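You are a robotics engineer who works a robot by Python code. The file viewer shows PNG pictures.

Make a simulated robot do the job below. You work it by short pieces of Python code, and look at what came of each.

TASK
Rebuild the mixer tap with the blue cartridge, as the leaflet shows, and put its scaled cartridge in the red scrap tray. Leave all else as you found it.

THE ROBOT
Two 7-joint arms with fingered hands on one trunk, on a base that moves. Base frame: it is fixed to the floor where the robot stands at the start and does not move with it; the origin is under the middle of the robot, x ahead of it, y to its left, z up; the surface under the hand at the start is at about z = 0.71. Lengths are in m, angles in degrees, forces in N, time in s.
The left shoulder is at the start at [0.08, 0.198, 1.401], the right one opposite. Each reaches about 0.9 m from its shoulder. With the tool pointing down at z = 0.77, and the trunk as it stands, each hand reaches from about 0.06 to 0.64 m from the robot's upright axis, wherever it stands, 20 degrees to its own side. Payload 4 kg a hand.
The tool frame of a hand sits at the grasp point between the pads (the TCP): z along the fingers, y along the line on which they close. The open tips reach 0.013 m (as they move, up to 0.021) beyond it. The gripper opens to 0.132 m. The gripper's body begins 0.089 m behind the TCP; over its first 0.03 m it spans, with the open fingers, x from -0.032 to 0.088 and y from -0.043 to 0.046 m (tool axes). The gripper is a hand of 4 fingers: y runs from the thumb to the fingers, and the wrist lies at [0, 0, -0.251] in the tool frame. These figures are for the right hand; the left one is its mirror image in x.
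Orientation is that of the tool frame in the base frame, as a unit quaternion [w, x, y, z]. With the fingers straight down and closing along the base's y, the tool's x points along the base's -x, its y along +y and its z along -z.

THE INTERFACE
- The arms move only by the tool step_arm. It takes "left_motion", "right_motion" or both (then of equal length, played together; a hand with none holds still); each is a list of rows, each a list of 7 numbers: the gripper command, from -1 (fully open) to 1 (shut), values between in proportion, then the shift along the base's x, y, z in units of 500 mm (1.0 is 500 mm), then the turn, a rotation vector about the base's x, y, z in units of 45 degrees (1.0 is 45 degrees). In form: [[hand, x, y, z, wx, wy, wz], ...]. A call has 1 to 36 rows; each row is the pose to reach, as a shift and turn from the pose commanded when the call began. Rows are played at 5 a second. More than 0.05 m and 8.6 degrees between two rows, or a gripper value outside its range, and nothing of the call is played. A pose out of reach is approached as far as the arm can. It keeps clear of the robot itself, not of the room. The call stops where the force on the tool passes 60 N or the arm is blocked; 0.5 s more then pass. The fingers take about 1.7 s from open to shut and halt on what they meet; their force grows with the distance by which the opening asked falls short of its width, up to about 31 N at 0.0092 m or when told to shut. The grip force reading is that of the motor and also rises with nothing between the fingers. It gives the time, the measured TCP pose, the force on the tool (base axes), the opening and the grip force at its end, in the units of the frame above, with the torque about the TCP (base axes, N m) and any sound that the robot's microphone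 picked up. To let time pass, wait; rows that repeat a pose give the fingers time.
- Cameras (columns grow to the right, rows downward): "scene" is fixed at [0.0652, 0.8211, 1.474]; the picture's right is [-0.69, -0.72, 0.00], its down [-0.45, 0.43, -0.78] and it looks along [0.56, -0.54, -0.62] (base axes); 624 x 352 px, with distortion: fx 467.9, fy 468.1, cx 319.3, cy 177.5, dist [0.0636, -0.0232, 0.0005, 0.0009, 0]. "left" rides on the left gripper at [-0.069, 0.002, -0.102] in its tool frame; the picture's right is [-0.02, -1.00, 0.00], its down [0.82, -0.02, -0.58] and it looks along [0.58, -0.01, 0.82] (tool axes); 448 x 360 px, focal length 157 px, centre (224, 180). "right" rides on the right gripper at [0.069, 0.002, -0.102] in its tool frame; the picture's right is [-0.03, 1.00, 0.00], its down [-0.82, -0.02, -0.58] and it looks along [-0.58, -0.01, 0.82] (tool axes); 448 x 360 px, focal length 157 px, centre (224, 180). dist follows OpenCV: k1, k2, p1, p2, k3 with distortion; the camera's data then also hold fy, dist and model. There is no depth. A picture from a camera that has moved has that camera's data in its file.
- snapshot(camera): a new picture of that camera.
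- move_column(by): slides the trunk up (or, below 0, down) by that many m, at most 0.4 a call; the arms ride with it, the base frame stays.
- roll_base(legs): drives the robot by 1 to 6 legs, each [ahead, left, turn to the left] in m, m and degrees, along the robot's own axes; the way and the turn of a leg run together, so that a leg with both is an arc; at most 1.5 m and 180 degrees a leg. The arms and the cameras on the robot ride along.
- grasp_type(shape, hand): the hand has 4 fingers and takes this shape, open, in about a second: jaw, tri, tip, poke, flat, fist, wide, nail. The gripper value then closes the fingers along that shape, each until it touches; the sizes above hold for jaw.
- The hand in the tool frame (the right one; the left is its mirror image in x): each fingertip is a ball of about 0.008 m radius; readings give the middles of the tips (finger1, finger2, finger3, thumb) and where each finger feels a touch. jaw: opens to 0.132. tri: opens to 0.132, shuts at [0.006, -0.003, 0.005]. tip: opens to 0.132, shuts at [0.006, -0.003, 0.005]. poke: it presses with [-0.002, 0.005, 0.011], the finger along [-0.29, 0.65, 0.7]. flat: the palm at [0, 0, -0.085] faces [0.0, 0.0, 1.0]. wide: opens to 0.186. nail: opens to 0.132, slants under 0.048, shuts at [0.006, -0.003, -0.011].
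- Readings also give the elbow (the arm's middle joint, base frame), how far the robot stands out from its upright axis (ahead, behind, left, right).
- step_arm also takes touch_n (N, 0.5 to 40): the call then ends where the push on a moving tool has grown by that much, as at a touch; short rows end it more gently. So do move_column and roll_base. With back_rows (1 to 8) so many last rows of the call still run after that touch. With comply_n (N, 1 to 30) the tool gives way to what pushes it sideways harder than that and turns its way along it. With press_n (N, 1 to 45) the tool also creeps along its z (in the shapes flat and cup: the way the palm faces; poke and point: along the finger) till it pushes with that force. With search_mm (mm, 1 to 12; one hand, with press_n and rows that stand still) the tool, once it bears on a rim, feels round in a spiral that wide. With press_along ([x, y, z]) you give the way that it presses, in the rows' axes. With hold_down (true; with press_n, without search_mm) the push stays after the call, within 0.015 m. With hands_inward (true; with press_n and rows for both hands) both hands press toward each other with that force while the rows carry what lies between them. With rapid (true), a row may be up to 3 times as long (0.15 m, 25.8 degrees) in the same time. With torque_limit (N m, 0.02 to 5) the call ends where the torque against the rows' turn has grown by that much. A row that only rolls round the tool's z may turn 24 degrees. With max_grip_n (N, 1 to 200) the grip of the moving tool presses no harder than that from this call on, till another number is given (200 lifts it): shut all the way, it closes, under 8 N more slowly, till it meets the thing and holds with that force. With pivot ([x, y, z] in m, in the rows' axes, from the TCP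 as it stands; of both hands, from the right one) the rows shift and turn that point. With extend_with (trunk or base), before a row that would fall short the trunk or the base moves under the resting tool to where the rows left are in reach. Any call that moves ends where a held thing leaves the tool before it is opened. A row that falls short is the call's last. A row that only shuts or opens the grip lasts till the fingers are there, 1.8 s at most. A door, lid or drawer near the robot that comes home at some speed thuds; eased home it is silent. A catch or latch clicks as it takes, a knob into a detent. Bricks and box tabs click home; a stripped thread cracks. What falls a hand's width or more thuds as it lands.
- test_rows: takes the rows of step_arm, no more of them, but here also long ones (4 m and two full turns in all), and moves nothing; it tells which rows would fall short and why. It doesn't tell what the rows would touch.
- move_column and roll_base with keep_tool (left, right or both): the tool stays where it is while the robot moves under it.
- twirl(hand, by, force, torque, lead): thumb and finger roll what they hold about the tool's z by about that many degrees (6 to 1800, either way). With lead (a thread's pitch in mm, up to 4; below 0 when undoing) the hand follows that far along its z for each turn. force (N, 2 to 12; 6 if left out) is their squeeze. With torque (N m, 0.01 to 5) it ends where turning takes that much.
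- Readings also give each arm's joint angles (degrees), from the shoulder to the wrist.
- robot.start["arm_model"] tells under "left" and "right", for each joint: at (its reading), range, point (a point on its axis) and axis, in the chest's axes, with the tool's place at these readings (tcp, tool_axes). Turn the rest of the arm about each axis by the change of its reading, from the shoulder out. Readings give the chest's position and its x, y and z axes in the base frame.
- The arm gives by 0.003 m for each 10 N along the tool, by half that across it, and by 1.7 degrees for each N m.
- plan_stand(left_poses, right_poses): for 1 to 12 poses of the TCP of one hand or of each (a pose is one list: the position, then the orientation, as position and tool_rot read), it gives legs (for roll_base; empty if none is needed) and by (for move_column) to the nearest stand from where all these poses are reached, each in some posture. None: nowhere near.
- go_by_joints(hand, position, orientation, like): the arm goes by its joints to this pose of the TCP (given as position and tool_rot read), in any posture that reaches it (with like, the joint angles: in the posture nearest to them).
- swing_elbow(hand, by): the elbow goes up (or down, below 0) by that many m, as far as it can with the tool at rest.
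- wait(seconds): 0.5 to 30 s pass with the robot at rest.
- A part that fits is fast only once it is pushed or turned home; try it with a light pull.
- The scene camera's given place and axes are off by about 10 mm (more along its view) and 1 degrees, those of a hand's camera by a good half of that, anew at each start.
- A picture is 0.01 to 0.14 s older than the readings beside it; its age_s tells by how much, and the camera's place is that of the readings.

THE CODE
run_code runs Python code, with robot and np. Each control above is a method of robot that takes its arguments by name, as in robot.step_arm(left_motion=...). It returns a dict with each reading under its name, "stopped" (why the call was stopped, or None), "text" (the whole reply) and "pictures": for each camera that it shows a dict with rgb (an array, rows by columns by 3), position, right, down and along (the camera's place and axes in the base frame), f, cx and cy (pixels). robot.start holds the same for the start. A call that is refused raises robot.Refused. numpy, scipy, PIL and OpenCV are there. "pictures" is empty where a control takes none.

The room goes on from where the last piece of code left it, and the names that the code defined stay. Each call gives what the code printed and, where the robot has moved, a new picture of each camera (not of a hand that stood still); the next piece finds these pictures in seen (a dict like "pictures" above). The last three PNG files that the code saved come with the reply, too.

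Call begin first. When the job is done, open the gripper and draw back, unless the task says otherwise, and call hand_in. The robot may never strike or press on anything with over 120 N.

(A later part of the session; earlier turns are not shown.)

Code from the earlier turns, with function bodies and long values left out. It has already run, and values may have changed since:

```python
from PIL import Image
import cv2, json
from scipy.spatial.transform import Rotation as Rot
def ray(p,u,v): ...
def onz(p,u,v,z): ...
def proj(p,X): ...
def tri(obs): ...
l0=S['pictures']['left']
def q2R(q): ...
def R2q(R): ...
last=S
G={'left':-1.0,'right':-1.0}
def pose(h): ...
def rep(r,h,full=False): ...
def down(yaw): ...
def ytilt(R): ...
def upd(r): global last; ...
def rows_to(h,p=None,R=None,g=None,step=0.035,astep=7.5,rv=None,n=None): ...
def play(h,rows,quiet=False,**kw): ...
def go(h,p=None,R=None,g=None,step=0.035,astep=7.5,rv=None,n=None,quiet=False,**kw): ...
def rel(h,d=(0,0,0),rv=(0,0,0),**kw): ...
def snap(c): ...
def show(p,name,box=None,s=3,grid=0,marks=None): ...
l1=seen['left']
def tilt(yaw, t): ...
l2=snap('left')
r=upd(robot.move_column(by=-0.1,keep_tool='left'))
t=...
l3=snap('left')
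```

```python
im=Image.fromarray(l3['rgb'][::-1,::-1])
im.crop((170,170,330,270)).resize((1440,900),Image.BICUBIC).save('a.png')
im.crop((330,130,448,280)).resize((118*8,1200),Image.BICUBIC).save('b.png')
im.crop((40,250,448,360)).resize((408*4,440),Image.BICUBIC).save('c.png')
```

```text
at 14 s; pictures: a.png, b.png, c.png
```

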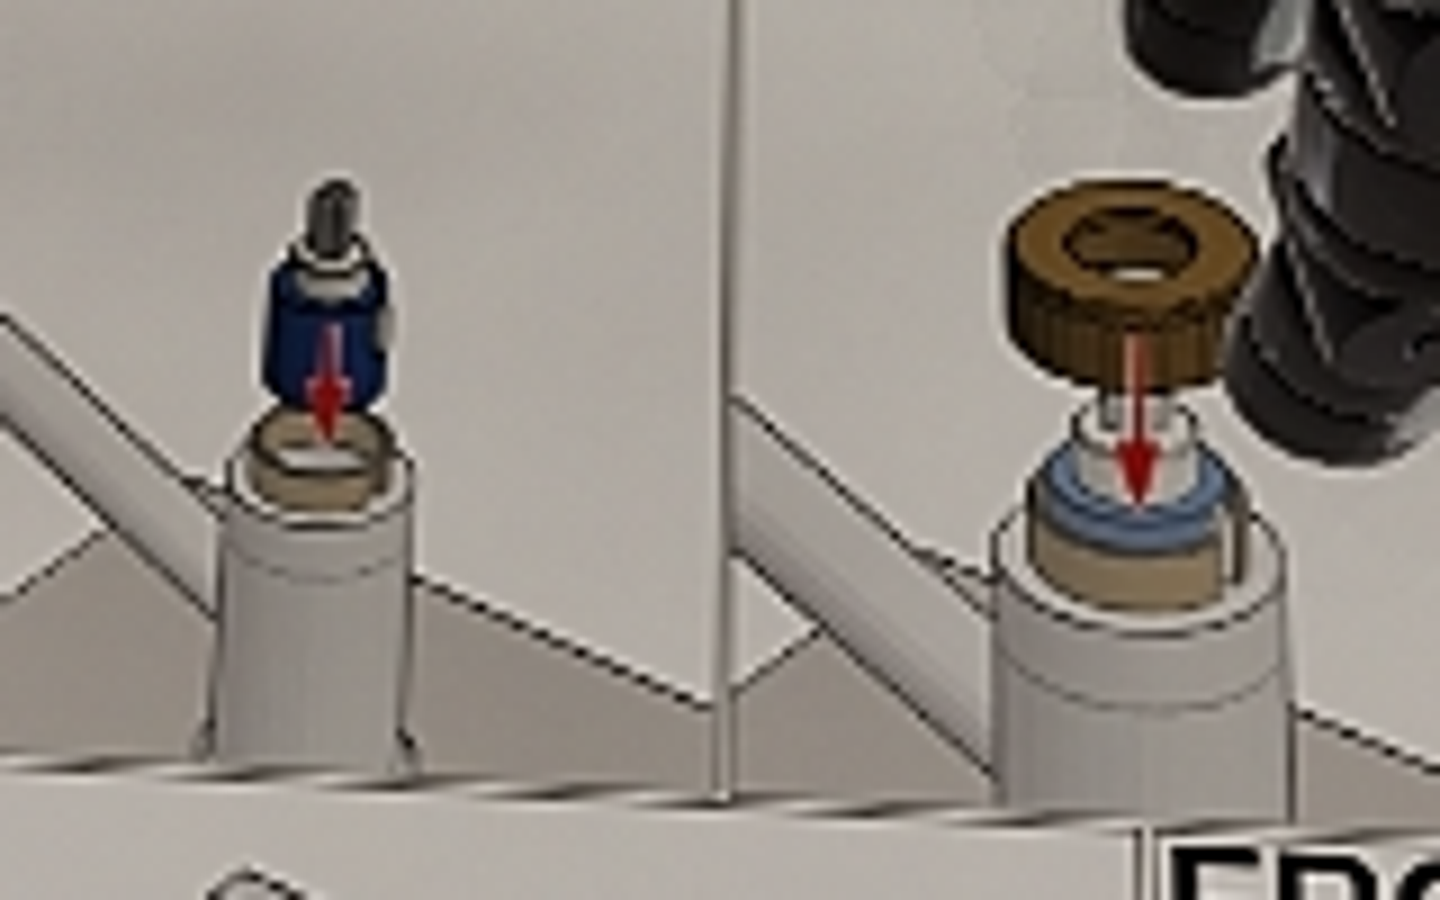

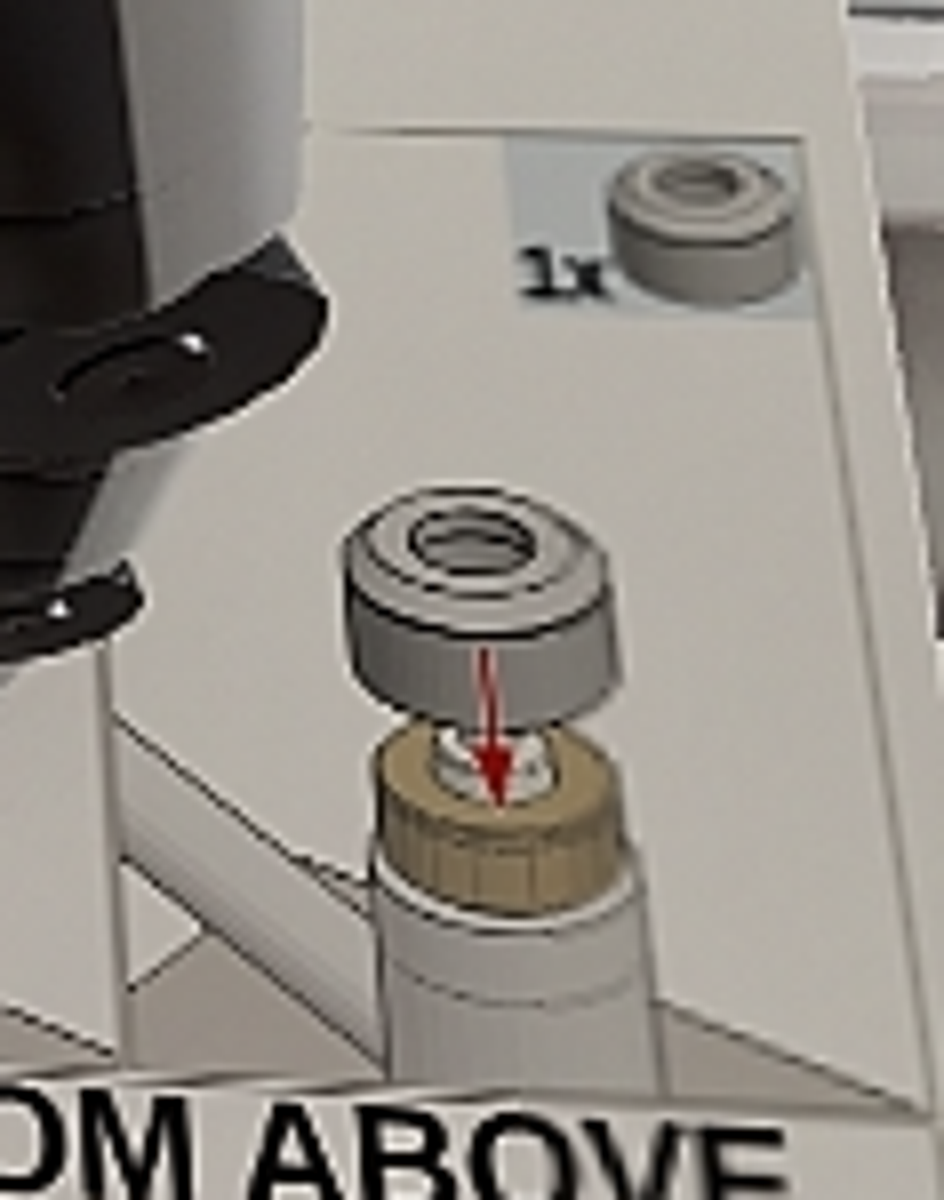

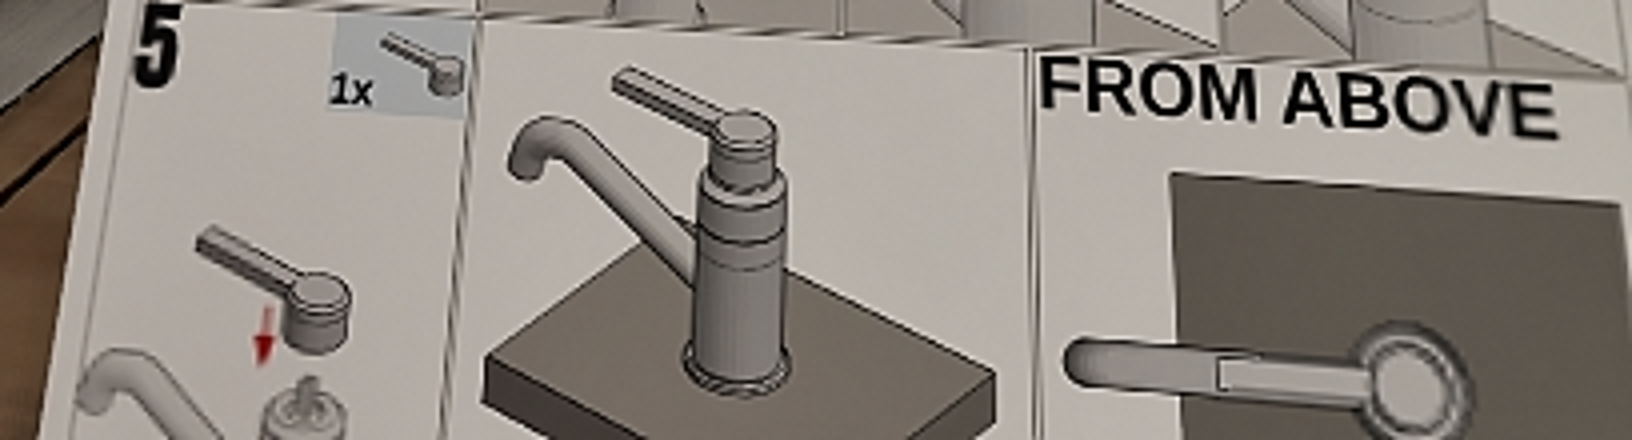

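```python
go('left',(0.66,0.44,0.99),tilt(180,12),quiet=True)
go('left',(0.563,0.297,0.98),down(180),quiet=True)
r=upd(robot.move_column(by=0.06,keep_tool='left'))
views=[]
def view(h='left'):
    upd(robot.wait(seconds=0.5))
    p=snap(h);P,R=pose(h);p=dict(p);p['tcp']=P;p['R']=R;p['tips']=np.array(last[h+'_fingertips']);views.append(p);return p
go('left',(0.563,0.297,0.94),down(180));view()
go('left',(0.563,0.297,0.94),rv=(0,0,-90));view()
go('left',(0.563,0.297,0.94),rv=(0,0,180));view()
go('left',(0.563,0.297,0.94),rv=(0,0,90));view()
print(last['left_joint angles'],last['chest position'])
A=np.vstack([np.hstack([views[0]['rgb'],views[1]['rgb']]),np.hstack([views[2]['rgb'],views[3]['rgb']])])
Image.fromarray(A).resize((1792,1440),Image.BICUBIC).save('a.png')
```

```text
t 20.1 stop None pos [0.5652, 0.2979, 0.9404] yaw/tilt [-180.     0.1    0. ] F [0.5, 0.8, -0.2] T [-0.04, 0.0, -0.01] gap 0.1321 gf 0.1
   | left joints allow a turn about the tool's z of: [120.0, -240.0]
   | stops so far: 1
t 23.5 stop None pos [0.5622, 0.2964, 0.9388] yaw/tilt [89.5  0.2 -0.3] F [0.6, 0.4, -1.3] T [0.03, 0.0, -0.03] gap 0.1321 gf 0.0
   | left joints allow a turn about the tool's z of: [30.0, -330.0]
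   | stops so far: 1
t 29.1 stop None pos [0.5627, 0.2973, 0.9403] yaw/tilt [-89.7  -0.2   0.2] F [-0.9, 0.4, -0.1] T [-0.02, -0.01, 0.02] gap 0.1321 gf 0.1
   | left joints allow a turn about the tool's z of: [210.0, -150.0]
   | stops so far: 1
t 32.4 stop None pos [0.5627, 0.2968, 0.94] yaw/tilt [ 0.1 -0.2 -0.1] F [1.1, -1.2, -0.3] T [-0.02, 0.0, -0.01] gap 0.1321 gf 0.1
   | left joints allow a turn about the tool's z of: [300.0, -60.0]
   | stops so far: 1
[11.8, 4.4, 73.2, 15.5, 37.8, -114.1, 115.9] [0.003, 0.0006, 1.3803]
at 33 s; pictures: scene, right, left, a.png
```

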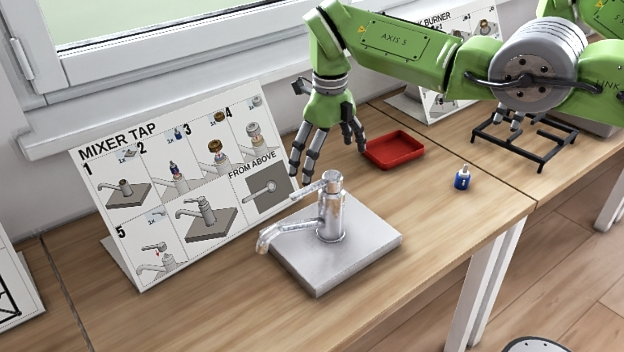

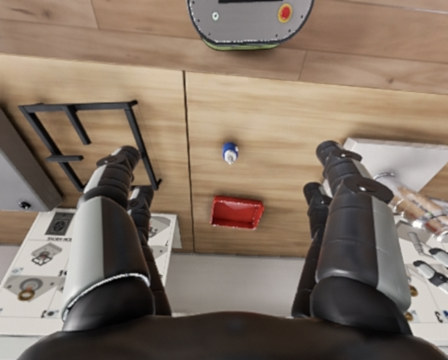

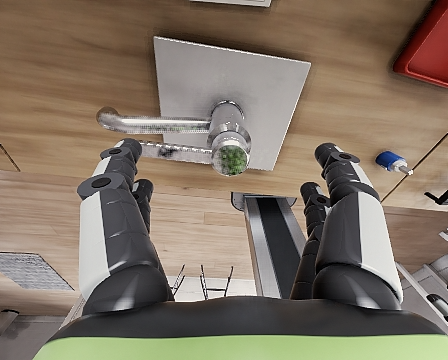

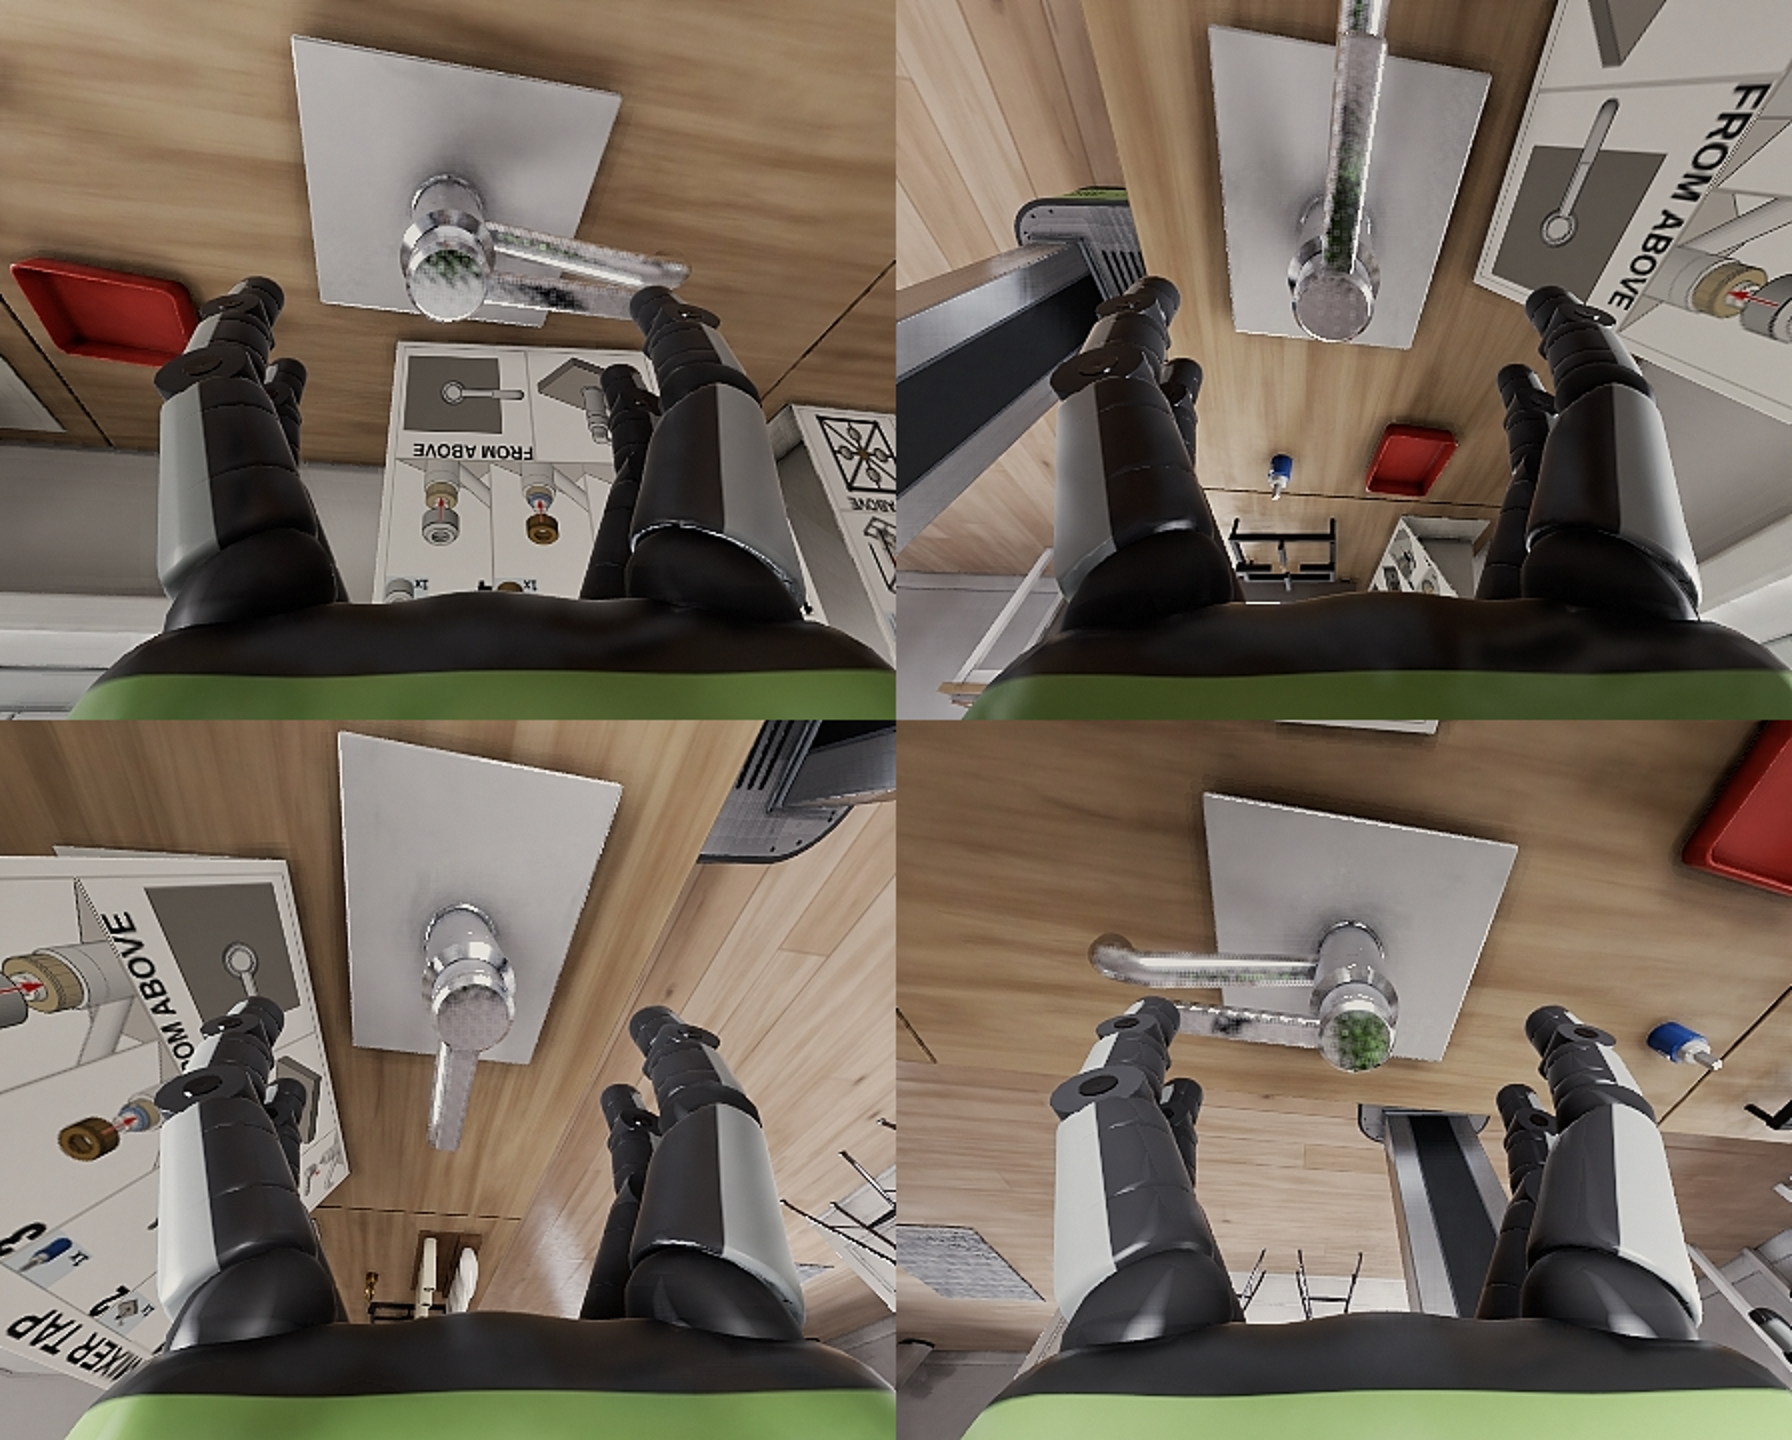

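```python
# corners: A near-right(-x,-y), B near-left(-x,+y), C far-left(+x,+y), D far-right(+x,-y)
cor=[dict(A=(146,19),B=(310.5,48),C=(271,163),D=(160,150.5),H=(224,142)),
     dict(B=(156.5,13.5),C=(297,37),D=(256.5,173.5),A=(169.5,165.5),H=(219,152)),
     dict(D=(170,6),A=(311,32),B=(264,171),C=(176.5,162.5),H=(236,147)),
     dict(C=(154,37),D=(310.5,63),A=(273,170),H=(231,160))]
def tile(p,c,hw,s):
    u,v=c
    M=np.array([[1/s,0,u-hw+0.5/s],[0,1/s,v-hw+0.5/s]],float)
    a=cv2.warpAffine(np.ascontiguousarray(p['rgb']),M,(int(2*hw*s),int(2*hw*s)),flags=cv2.INTER_CUBIC|cv2.WARP_INVERSE_MAP)
    m=int(hw*s)
    cv2.line(a,(m-6,m),(m+6,m),(255,0,0),1);cv2.line(a,(m,m-6),(m,m+6),(255,0,0),1)
    return a
rows=[]
for p,c in zip(views,cor):
    t=[]
    for k in 'ABCD':
        t.append(tile(p,c[k],8,15) if k in c else np.zeros((240,240,3),np.uint8))
    rows.append(np.hstack(t))
Image.fromarray(np.vstack(rows)).save('a.png')
t=[tile(p,c['H'],30,10) for p,c in zip(views,cor)]
Image.fromarray(np.vstack([np.hstack(t[:2]),np.hstack(t[2:])])).save('b.png')
for p in views: print(p['tcp'],p['R'].inv().apply(p['position']-p['tcp']),p['R'].inv().apply(p['along']),p['R'].inv().apply(p['right']))
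```

```text
[0.565  0.2979 0.9404] [-0.0681  0.0013 -0.1013] [ 0.5761 -0.0175  0.8172] [-0.0274 -0.9997 -0.0021]
[0.563  0.2958 0.939 ] [-0.0697  0.0018 -0.1022] [ 0.5766 -0.017   0.8169] [-0.0249 -0.9996 -0.0033]
[0.5629 0.2973 0.9403] [-0.0672  0.002  -0.101 ] [ 0.5775 -0.0148  0.8162] [-0.0248 -0.9997 -0.0006]
[0.5621 0.2975 0.9406] [-0.07    0.002  -0.1003] [ 0.5776 -0.0161  0.8161] [-0.0257 -0.9997 -0.0015]
at 33 s; pictures: a.png, b.png
```

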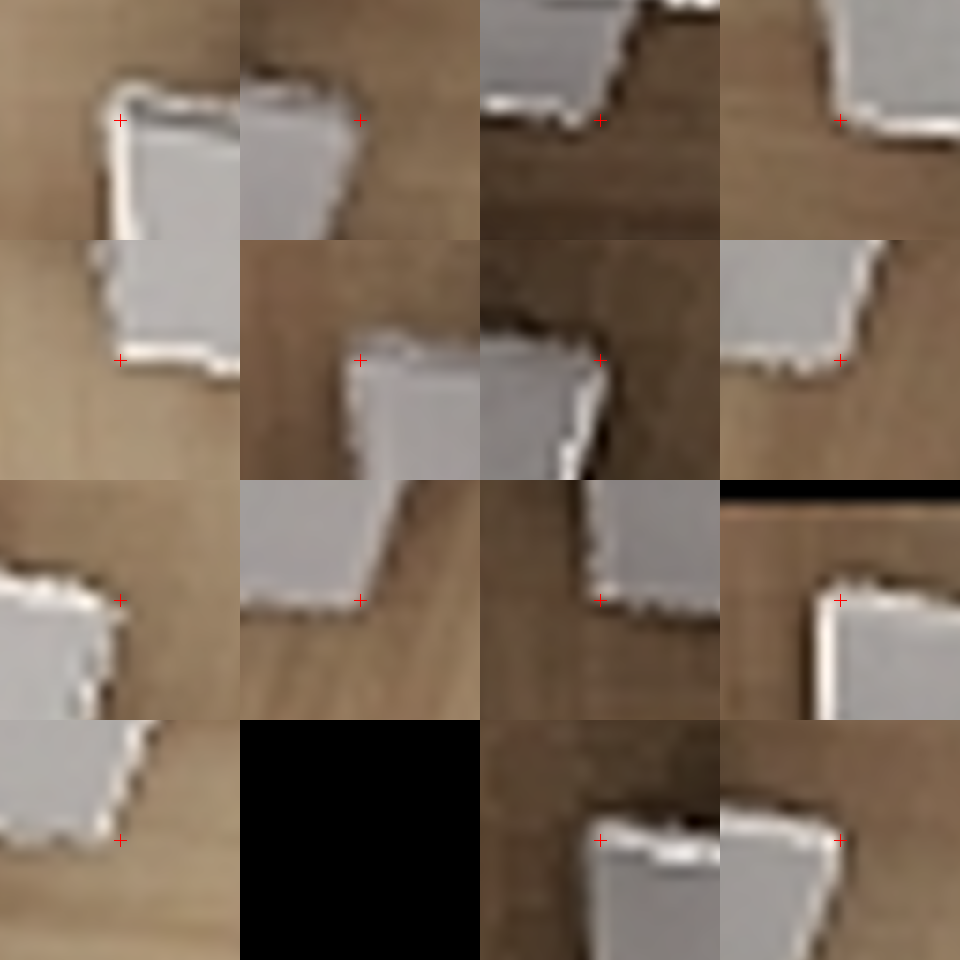

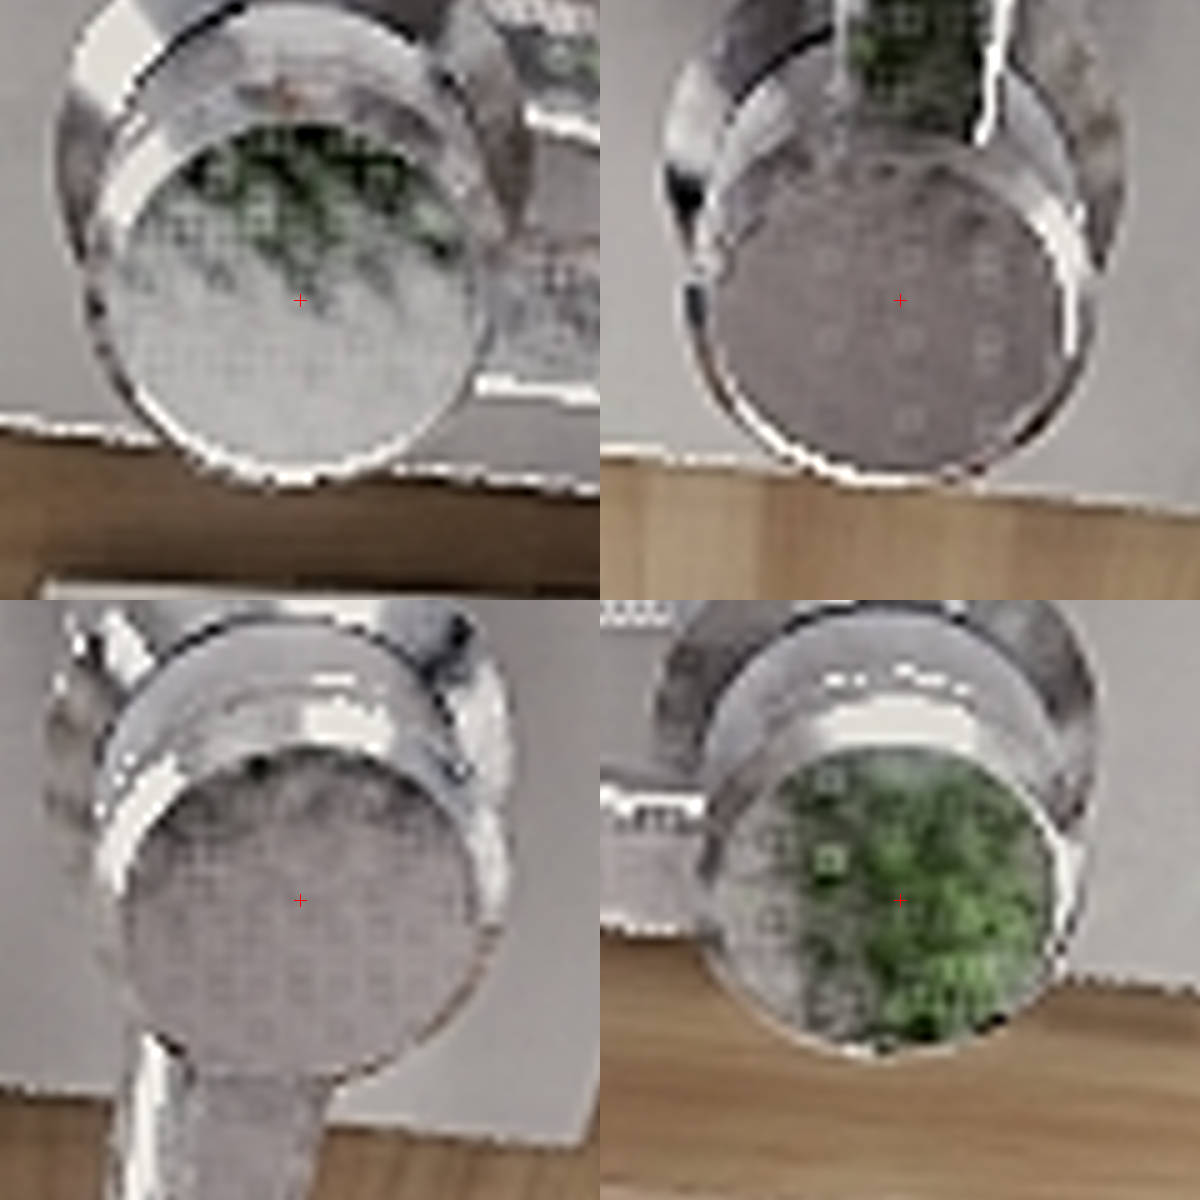

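```python
from scipy.optimize import least_squares
cor=[dict(A=(145.3,19.0),B=(310.6,48.5),C=(270.4,163.4),D=(159.7,151),H=(223.8,141.5)),
     dict(A=(169.3,165.7),B=(155.6,13.5),C=(297.4,37.2),D=(256.3,174.5),H=(217.6,153.5)),
     dict(A=(311.2,32),B=(264.2,171.6),C=(176.2,163),D=(168.6,4.8),H=(236.1,148.3)),
     dict(A=(272.4,170.2),C=(153.2,35.5),D=(310.8,62.3),H=(229.3,159.8))]
obs=list(zip(views,cor))+[(l1,dict(A=(173.7,97.5),B=(276.3,111.5),D=(176.7,171.3),H=(220.3,178.5))),(l0,dict(A=(271.5,73),B=(115,50))),(l2,dict(C=(198,94),D=(70.5,77.5)))]
def corr(p,c):
    B=np.array([p['right'],p['down'],p['along']]).T
    U,_,Vt=np.linalg.svd(B);B=U@Vt
    B2=B@Rot.from_rotvec(c[3:6],degrees=True).as_matrix()
    q=dict(p);q['position']=np.array(p['position'])+B@np.array(c[:3]);q['right'],q['down'],q['along']=B2.T
    return q
def pts(x):
    cx,cy,cz,a,w,l=x[6:12];ca,sa=np.cos(np.radians(a)),np.sin(np.radians(a))
    f=lambda i,j:np.array([cx+ca*i*w/2-sa*j*l/2,cy+sa*i*w/2+ca*j*l/2,cz])
    return dict(A=f(-1,-1),B=f(-1,1),C=f(1,1),D=f(1,-1),H=x[12:15])
def res(x):
    P=pts(x);r=[]
    for p,c in obs:
        q=corr(p,x[:6])
        for k,uv in c.items(): r+=list(proj(q,P[k])-uv)
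    r+=list(x[:3]/0.004*0.6)+list(x[3:6]/0.6*0.6)
    return np.array(r)
x0=np.r_[np.zeros(6),0.56,0.29,0.735,-5,0.2,0.24,0.564,0.297,0.893]
s=least_squares(res,x0,x_scale=np.r_[[.001]*3,[.3]*3,[.001]*3,.3,[.001]*5]);print(s.x,np.round(s.fun,1));CL=s.x[:6]
print(np.sqrt(np.diag(np.linalg.inv(s.jac.T@s.jac)))*0.6)
```

```text
[-0.0046 -0.0027  0.0015 -0.3947  0.5115  0.1646  0.555   0.2941  0.736
 -5.6941  0.1976  0.2383  0.5542  0.2948  0.8921] [-1.1 -0.9 -0.4 -0.6 -0.1 -0.1  0.  -0.  -0.4 -0.3  0.5  0.1  0.6 -0.6
  0.   0.5  0.5 -0.1  0.4  0.1 -0.7 -0.  -0.2  0.5  0.2 -0.2 -0.5  0.3
 -0.1  0.  -0.1 -0.  -0.5  0.7  0.5  0.6 -0.   0.2 -0.4 -0.   0.3  0.1
  0.5  0.7  0.8 -0.  -0.3  0.7  0.3 -1.  -0.4  0.1  1.  -0.2 -0.7 -0.4
  0.2 -0.4  0.5  0.2]
[0.0006 0.0018 0.0023 0.1926 0.1361 0.1387 0.0002 0.0002 0.003  0.1709
 0.0006 0.0008 0.0003 0.0003 0.0029]
at 33 s; pictures: none, as the robot has not moved
```

```python
AX=np.array([0.5546,0.2945]);PY=-5.7
go('left',(0.555,0.2945,0.95),rv=(0,0,-180+PY),quiet=True)
for P,T in [((0.50,0.30,0.90),40)]:
    rows=rows_to('left',P,tilt(180+PY,T))
    t=robot.test_rows(left_motion=rows)['text'];print(P,T,t)
go('left',(0.50,0.30,0.95),tilt(180+PY,30))
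t=robot.test_rows(left_motion=rows_to('left',(0.49,0.30,0.865),tilt(180+PY,45)))['text'];print(t)
if t.startswith('every'): go('left',(0.49,0.30,0.865),tilt(180+PY,45))
v=view();print(last['left_joint angles'],last['left_elbow'])
show(v,'a.png',box=(160,80,340,260),s=6,grid=10)
```

```text
(0.5, 0.3, 0.9) 40 every row is in reach
left fingertips at the last pose, as now bent (base frame): [[0.482, 0.227, 0.885], [0.51, 0.225, 0.908], [0.524, 0.372, 0.907], [0.497, 0.375, 0.884]]
t 39.6 stop None pos [0.5005, 0.3011, 0.9501] yaw/tilt [174.4  29.5  -3.1] F [-0.5, -0.1, 0.0] T [0.0, 0.04, 0.01] gap 0.1321 gf 0.2
   | left joints allow a turn about the tool's z of: [90.0, -150.0]
   | stops so far: 1
every row is in reach
left fingertips at the last pose, as now bent (base frame): [[0.473, 0.226, 0.848], [0.499, 0.224, 0.874], [0.513, 0.371, 0.874], [0.487, 0.374, 0.848]]
t 40.8 stop None pos [0.4882, 0.2992, 0.8654] yaw/tilt [174.9  44.6  -3.8] F [0.3, -0.2, -0.6] T [0.02, 0.01, -0.02] gap 0.1321 gf 0.1
   | left joints allow a turn about the tool's z of: [60.0, -130.0]
   | stops so far: 1
[27.1, -34.0, 38.3, 86.7, 45.2, -63.6, -114.0] [0.0405, 0.1771, 1.074]
at 41 s; pictures: scene, left, a.png
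```

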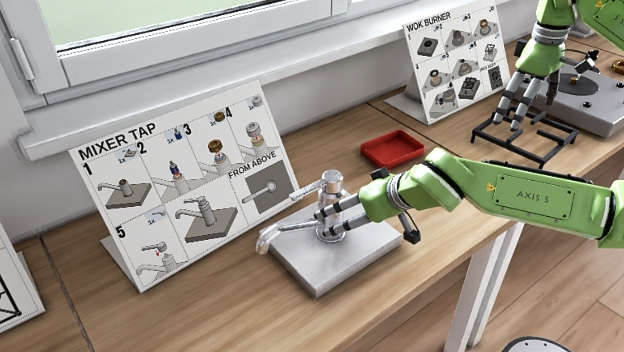

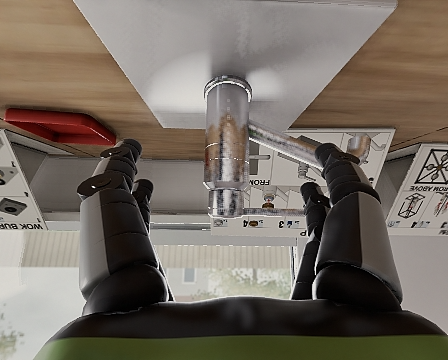

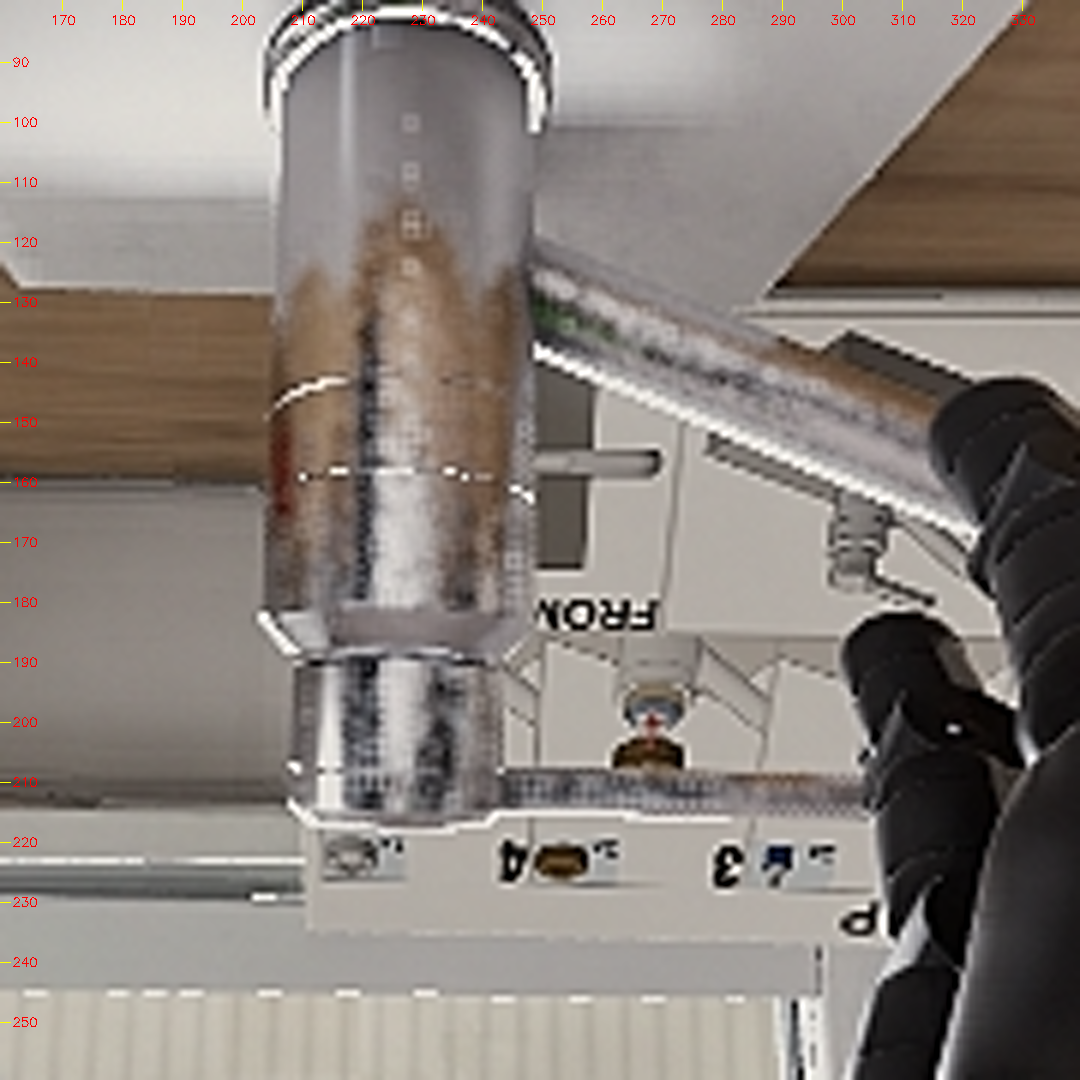

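```python
vs=corr(v,CL)
def cyl_hit(p,u,vv,r,c=None):
    c=AX if c is None else c
    o,d=ray(p,u,vv);oo=o[:2]-c;a=d[:2]@d[:2];b=oo@d[:2];cc=oo@oo-r*r
    t=(-b-np.sqrt(max(b*b-a*cc,0)))/a;return o+t*d
def tang(p,u,vv,c=None):
    c=AX if c is None else c
    o,d=ray(p,u,vv);t=-((o[:2]-c)@d[:2])/(d[:2]@d[:2]);X=o+t*d
    n=np.array([-d[1],d[0]])/np.linalg.norm(d[:2]);return round((X[:2]-c)@n,4),round(X[2],4)
for uv in [(206.5,110),(248.5,110),(203.5,172),(248.7,172),(208.3,200),(243.3,200),(203.3,181.5),(208,214)]: print(uv,tang(vs,*uv))
for n,uv,r in [('seam1',(226,142),.0275),('seam2',(226,157.7),.0275),('cap shoulder',(226,180.5),.0275),('hub bottom',(226,189),.02),('hub seam',(226,208.5),.02),('hub top',(226,217.3),.019)]: print(n,cyl_hit(vs,*uv,r))
print(proj(vs,pts(s.x)['C']),proj(vs,pts(s.x)['D']))
```

```text
(206.5, 110) (np.float64(-0.0276), np.float64(0.7651))
(248.5, 110) (np.float64(0.0257), np.float64(0.7644))
(203.5, 172) (np.float64(-0.0283), np.float64(0.8449))
(248.7, 172) (np.float64(0.0253), np.float64(0.844))
(208.3, 200) (np.float64(-0.0216), np.float64(0.8773))
(243.3, 200) (np.float64(0.0189), np.float64(0.8766))
(203.3, 181.5) (np.float64(-0.0281), np.float64(0.8562))
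(208, 214) (np.float64(-0.0214), np.float64(0.8931))
seam1 [0.5271 0.294  0.8173]
seam2 [0.5271 0.2943 0.8345]
cap shoulder [0.5271 0.2946 0.8584]
hub bottom [0.5346 0.2943 0.8662]
hub seam [0.5346 0.2946 0.8863]
hub top [0.5356 0.2947 0.8952]
[286.0593 130.4588] [162.862  126.5078]
at 41 s; pictures: none, as the robot has not moved
```

```python
obs.append((v,dict(C=(287.5,128.7),D=(162.7,127.3))))
def res2(x):
    return np.r_[res(x),(x[10]-0.2)/0.0002,(x[11]-0.24)/0.0002,(x[6]-x[12])/0.0005,(x[7]-x[13])/0.0005]
s=least_squares(res2,s.x,x_scale=np.r_[[.001]*3,[.3]*3,[.001]*3,.3,[.001]*5]);print(s.x,np.round(s.fun,1));CL=s.x[:6]
go('left',(0.49,0.30,0.95),tilt(180+PY,30),quiet=True)
go('left',(0.5546,0.294,0.95),down(180+PY),quiet=True)
go('left',(0.5546,0.294,0.95),down(270+PY))
for g in (-0.5,0,0.3,0.0):
    r=play('left',[[g,0,0,0,0,0,0]]);print(r['left_fingertips'])
print(last['left_joint angles'])
```

```text
[-0.0051 -0.0031  0.0024 -0.2868  0.5944  0.1882  0.555   0.2942  0.7328
 -5.6694  0.1999  0.24    0.5546  0.2945  0.8908] [-1.1 -1.3 -0.3 -1.  -0.1  0.1  0.   0.2 -0.5  0.   0.3  0.1  0.3 -1.
  0.3  0.4  0.7 -0.2  1.   0.3 -0.6  0.2 -0.1  0.5 -0.  -0.1 -0.8  0.3
 -0.3 -0.3 -0.3  0.1 -0.8  0.1  0.4  0.2  0.4 -0.2 -0.5 -0.5  0.4 -0.3
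  0.4  0.9  0.7  0.2 -0.5  1.8  0.7  0.3  0.2  0.3  1.6  0.1 -1.1  0.9
 -0.  -1.7 -0.8 -0.5  0.4 -0.3  0.6  0.2 -0.6  0.   0.8 -0.5]
t 47.0 stop None pos [0.5526, 0.2945, 0.9506] yaw/tilt [-95.8  -0.1   0.3] F [-0.3, 0.6, -0.6] T [0.01, 0.04, 0.0] gap 0.1321 gf 0.0
   | left joints allow a turn about the tool's z of: [210.0, -150.0]
   | stops so far: 1
t 48.5 stop None pos [0.5526, 0.2944, 0.9507] yaw/tilt [-95.8  -0.1   0.3] F [-0.8, -0.4, -0.5] T [0.0, 0.02, 0.02] gap 0.098 gf 0.0
   | left joints allow a turn about the tool's z of: [210.0, -150.0]
   | stops so far: 1
[[-0.0186, 0.0572, 0.0052], [0.0185, 0.0577, 0.0045], [0.0179, -0.0568, 0.0055], [-0.0184, -0.0578, 0.0057]]
t 50.0 stop None pos [0.5526, 0.2944, 0.9507] yaw/tilt [-95.8  -0.1   0.3] F [0.2, 0.4, -0.5] T [-0.01, 0.01, 0.0] gap 0.0647 gf 0.1
   | left joints allow a turn about the tool's z of: [210.0, -150.0]
   | stops so far: 1
[[-0.0185, 0.0402, 0.0054], [0.0181, 0.041, 0.0056], [0.0187, -0.0403, 0.0047], [-0.0182, -0.0406, 0.0046]]
t 51.3 stop None pos [0.5526, 0.2944, 0.9507] yaw/tilt [-95.8  -0.1   0.3] F [0.0, 0.5, 1.1] T [-0.01, 0.0, -0.01] gap 0.0447 gf 0.0
   | left joints allow a turn about the tool's z of: [210.0, -150.0]
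   | stops so far: 1
[[-0.018, 0.0298, 0.0046], [0.0176, 0.0309, 0.006], [0.0174, -0.031, 0.0062], [-0.018, -0.0303, 0.0047]]
t 52.0 stop None pos [0.5526, 0.2944, 0.9507] yaw/tilt [-95.8  -0.1   0.3] F [-0.2, -0.8, 0.2] T [0.02, 0.02, -0.02] gap 0.0656 gf 0.1
   | left joints allow a turn about the tool's z of: [210.0, -150.0]
   | stops so far: 1
[[-0.018, 0.041, 0.005], [0.0174, 0.0407, 0.0058], [0.0182, -0.0409, 0.0049], [-0.018, -0.0411, 0.0046]]
[11.4, 0.9, 70.8, 27.7, 42.5, -123.2, 25.6]
at 52 s; pictures: scene, left
```

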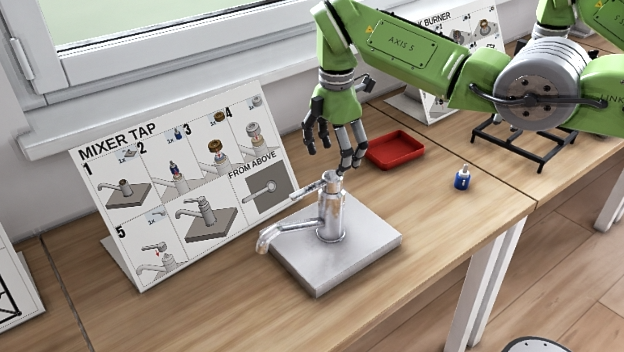

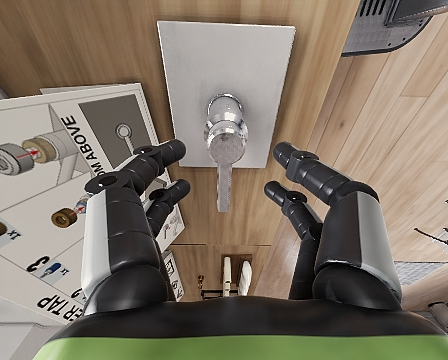

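```python
class Arm:
    def __init__(s,h): s.h=h;s.reset()
    def reset(s):
        s.P,s.R=pose(s.h);s.n=1
    def fuse(s):
        P,R=pose(s.h);s.n=min(s.n+1,8)
        s.P=s.P+(P-s.P)/s.n;s.R=Rot.from_rotvec((R*s.R.inv()).as_rotvec()/s.n)*s.R
    def play(s,rows,free=True,quiet=False,**kw):
        r=play(s.h,rows,quiet,**kw)
        if r['stopped'] or 'out of reach' in r['text'] or any(k in kw for k in('press_n','comply_n','search_mm')):
            s.reset()
            if quiet: rep(r,s.h)
        else:
            l=np.array(rows[-1],float);s.P=s.P+l[1:4]*0.5;s.R=Rot.from_rotvec(l[4:7]*45,degrees=True)*s.R
            if free: s.fuse()
        return r
    def rows(s,p=None,R=None,g=None,step=0.035,astep=7.5,rv=None,n=None,hold=0):
        d=np.zeros(3) if p is None else np.array(p,float)-s.P
        if rv is None: rv=np.zeros(3) if R is None else (R*s.R.inv()).as_rotvec(degrees=True)
        rv=np.array(rv,float)
        if n is None: n=int(max(1,np.ceil(np.linalg.norm(d)/step),np.ceil(np.linalg.norm(rv)/astep)))
        g=G[s.h] if g is None else g
        rows=[[g,*(d*(i+1)/n/0.5),*(rv*(i+1)/n/45)] for i in range(n)]
        return rows+[rows[-1]]*hold
    def go(s,p=None,R=None,g=None,step=0.035,astep=7.5,rv=None,n=None,hold=0,**kw):
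        return s.play(s.rows(p,R,g,step,astep,rv,n,hold),**kw)
    def rel(s,d=(0,0,0),**kw): return s.go(s.P+np.array(d,float),**kw)
    def grip(s,g,n=1,**kw): return s.play([[g,0,0,0,0,0,0]]*n,free=False,**kw)
    def test(s,p=None,R=None,**kw): return robot.test_rows(**{s.h+'_motion':[[float(x) for x in r] for r in s.rows(p,R,**kw)]})['text']
    def st(s): print('est',s.P,np.round(ytilt(s.R),2),'n',s.n)
L=Arm('left')
mt=np.mean([[p['R'].inv().apply(p['position']-p['tcp']),p['R'].inv().apply(p['right']),p['R'].inv().apply(p['down']),p['R'].inv().apply(p['along'])] for p in views],axis=0);print(mt)
mt[0]=[-0.069,0.002,-0.1017]
def cam(p,P,R):
    q=dict(p);q['position']=P+R.apply(mt[0]);q['right'],q['down'],q['along']=R.apply(mt[1:]);q=corr(q,CL);q['tcp']=P.copy();q['R']=R;return q
def look():
    p=snap('left');return cam(p,L.P,L.R)
def circ(c,r,z,n=48): return [np.array([c[0]+r*np.cos(a),c[1]+r*np.sin(a),z]) for a in np.linspace(0,2*np.pi,n,endpoint=False)]
def gapg(gap): return 1-2*gap/0.132
YL=270+PY
for z in (0.94,0.93,0.92,0.91,0.9):
    L.go((*AX,z),down(YL),hold=2,quiet=True);print(last['left_position'],L.P)
p=look()
show(p,'a.png',box=(140,90,320,270),s=6,grid=10,marks=[proj(p,X) for X in circ(AX,0.018,0.891)+circ(AX,0.0268,0.855)])
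```

```text
[[-0.0688  0.002  -0.1013]
 [-0.0258 -0.9997 -0.0018]
 [ 0.8164 -0.0201 -0.5771]
 [ 0.5769 -0.0163  0.8166]]
[0.555, 0.2945, 0.9395] [0.5548 0.2945 0.9397]
[0.5565, 0.2942, 0.9296] [0.5552 0.2944 0.9299]
[0.5546, 0.2937, 0.921] [0.5546 0.2943 0.9203]
[0.554, 0.295, 0.9107] [0.5545 0.2946 0.9101]
[0.5529, 0.2936, 0.9002] [0.5543 0.2944 0.9   ]
at 56 s; pictures: scene, left, a.png
```

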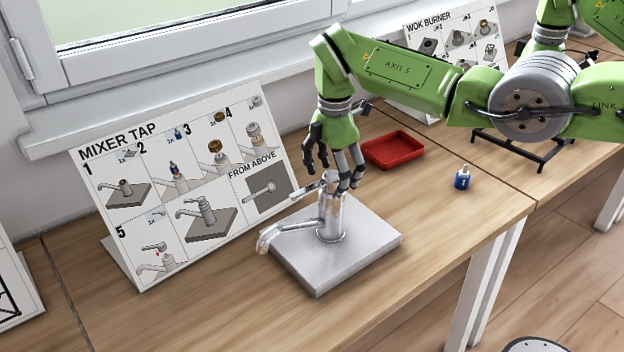

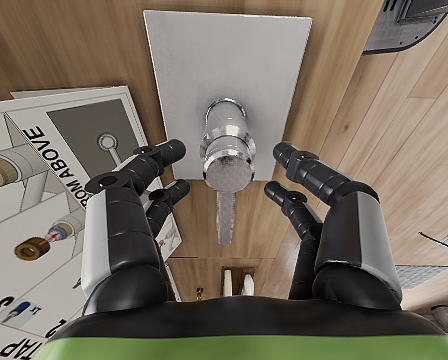

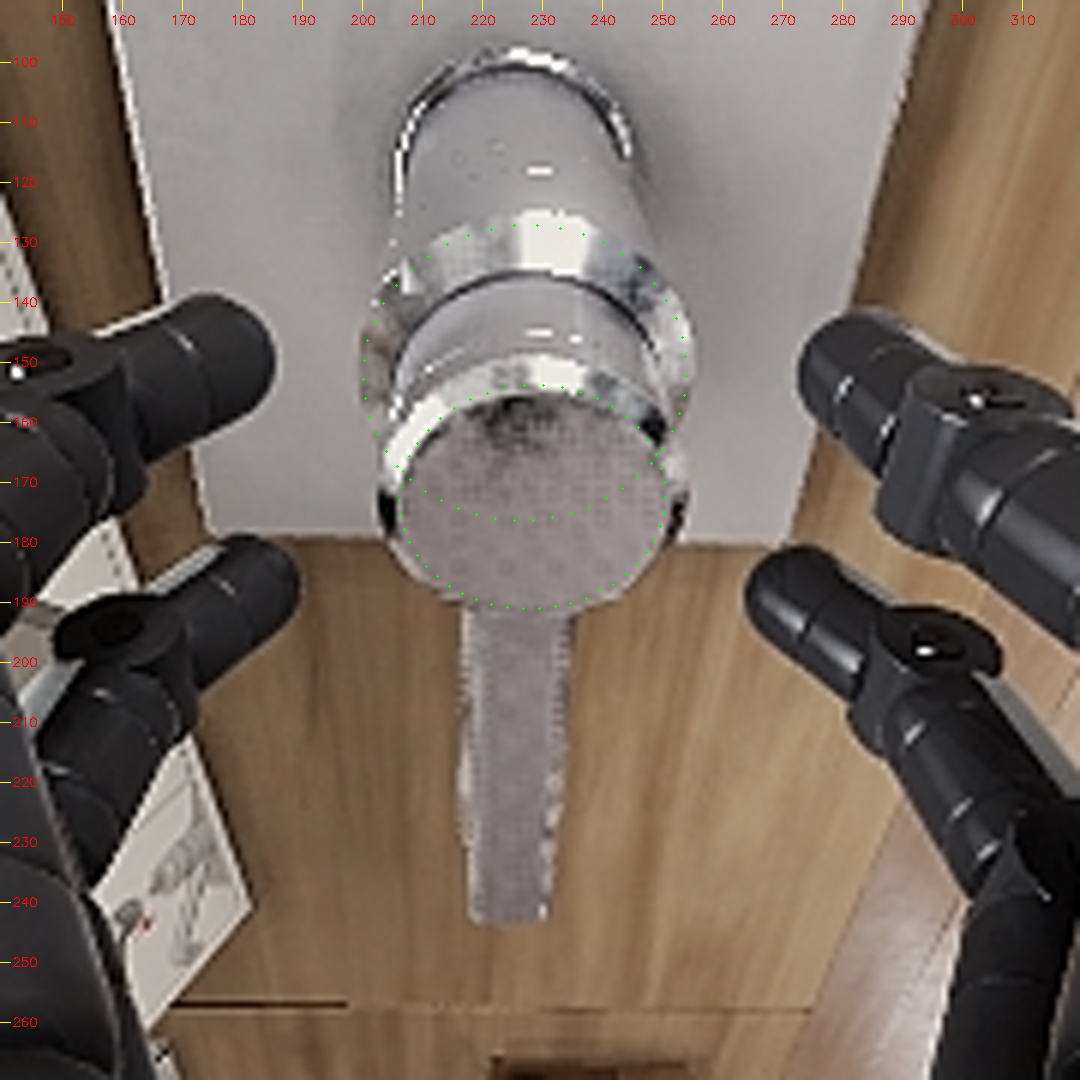

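```python
for t in [(-.018,.041,.005),(-.018,-.041,.005),(.018,.041,.005),(.018,-.041,.005)]: print(t,proj(p,L.P+L.R.apply(t)))
L.go((*AX,0.883),down(YL),n=3,hold=1,touch_n=4)
r=L.grip(1.0,max_grip_n=20);print(r['left_fingertips'])
r=L.grip(1.0,n=3);print(r['left_fingertips']);L.st()
p=look();show(p,'a.png',box=(140,90,320,270),s=6,grid=10)
```

```text
(-0.018, 0.041, 0.005) [173.0107 154.844 ]
(-0.018, -0.041, 0.005) [285.8319 157.1902]
(0.018, 0.041, 0.005) [179.7347 193.1596]
(0.018, -0.041, 0.005) [275.127  194.5268]
t 56.8 stop None pos [0.5533, 0.2953, 0.8843] yaw/tilt [-95.8  -0.3   0.2] F [0.5, -0.6, 0.1] T [0.0, 0.0, -0.03] gap 0.0656 gf 0.0
   | left joints allow a turn about the tool's z of: [200.0, -160.0]
   | stops so far: 1
t 59.3 stop None pos [0.5531, 0.2952, 0.8842] yaw/tilt [-95.8   0.    0.3] F [0.0, 0.9, -0.1] T [-0.01, 0.0, -0.01] gap 0.0207 gf 20.2
   | left_touch: [[-0.0152, 0.0144, 0.0043], [0.0153, 0.013, 0.0044], [0.0155, -0.0132, 0.0046], [-0.016, -0.0131, 0.0044]]
   | left joints allow a turn about the tool's z of: [200.0, -160.0]
   | heard: pop
   | stops so far: 1
[[-0.0181, 0.0184, 0.0038], [0.018, 0.0161, 0.0046], [0.0178, -0.0166, 0.0037], [-0.0187, -0.0175, 0.0051]]
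t 60.1 stop None pos [0.5531, 0.2952, 0.8842] yaw/tilt [-95.8  -0.2   0.3] F [-0.5, 0.1, 1.1] T [0.0, -0.01, -0.01] gap 0.021 gf 19.7
   | left_touch: [[-0.0152, 0.0134, 0.0036], [0.0149, 0.0132, 0.006], [0.0152, -0.0128, 0.0054], [-0.0162, -0.0127, 0.0043]]
   | left joints allow a turn about the tool's z of: [200.0, -160.0]
   | stops so far: 1
[[-0.0181, 0.0184, 0.0038], [0.018, 0.0161, 0.0046], [0.0178, -0.0166, 0.0037], [-0.0192, -0.0171, 0.0042]]
est [0.5544 0.2946 0.8832] [-95.72  -0.05   0.03] n 7
at 60 s; pictures: scene, left, a.png
```

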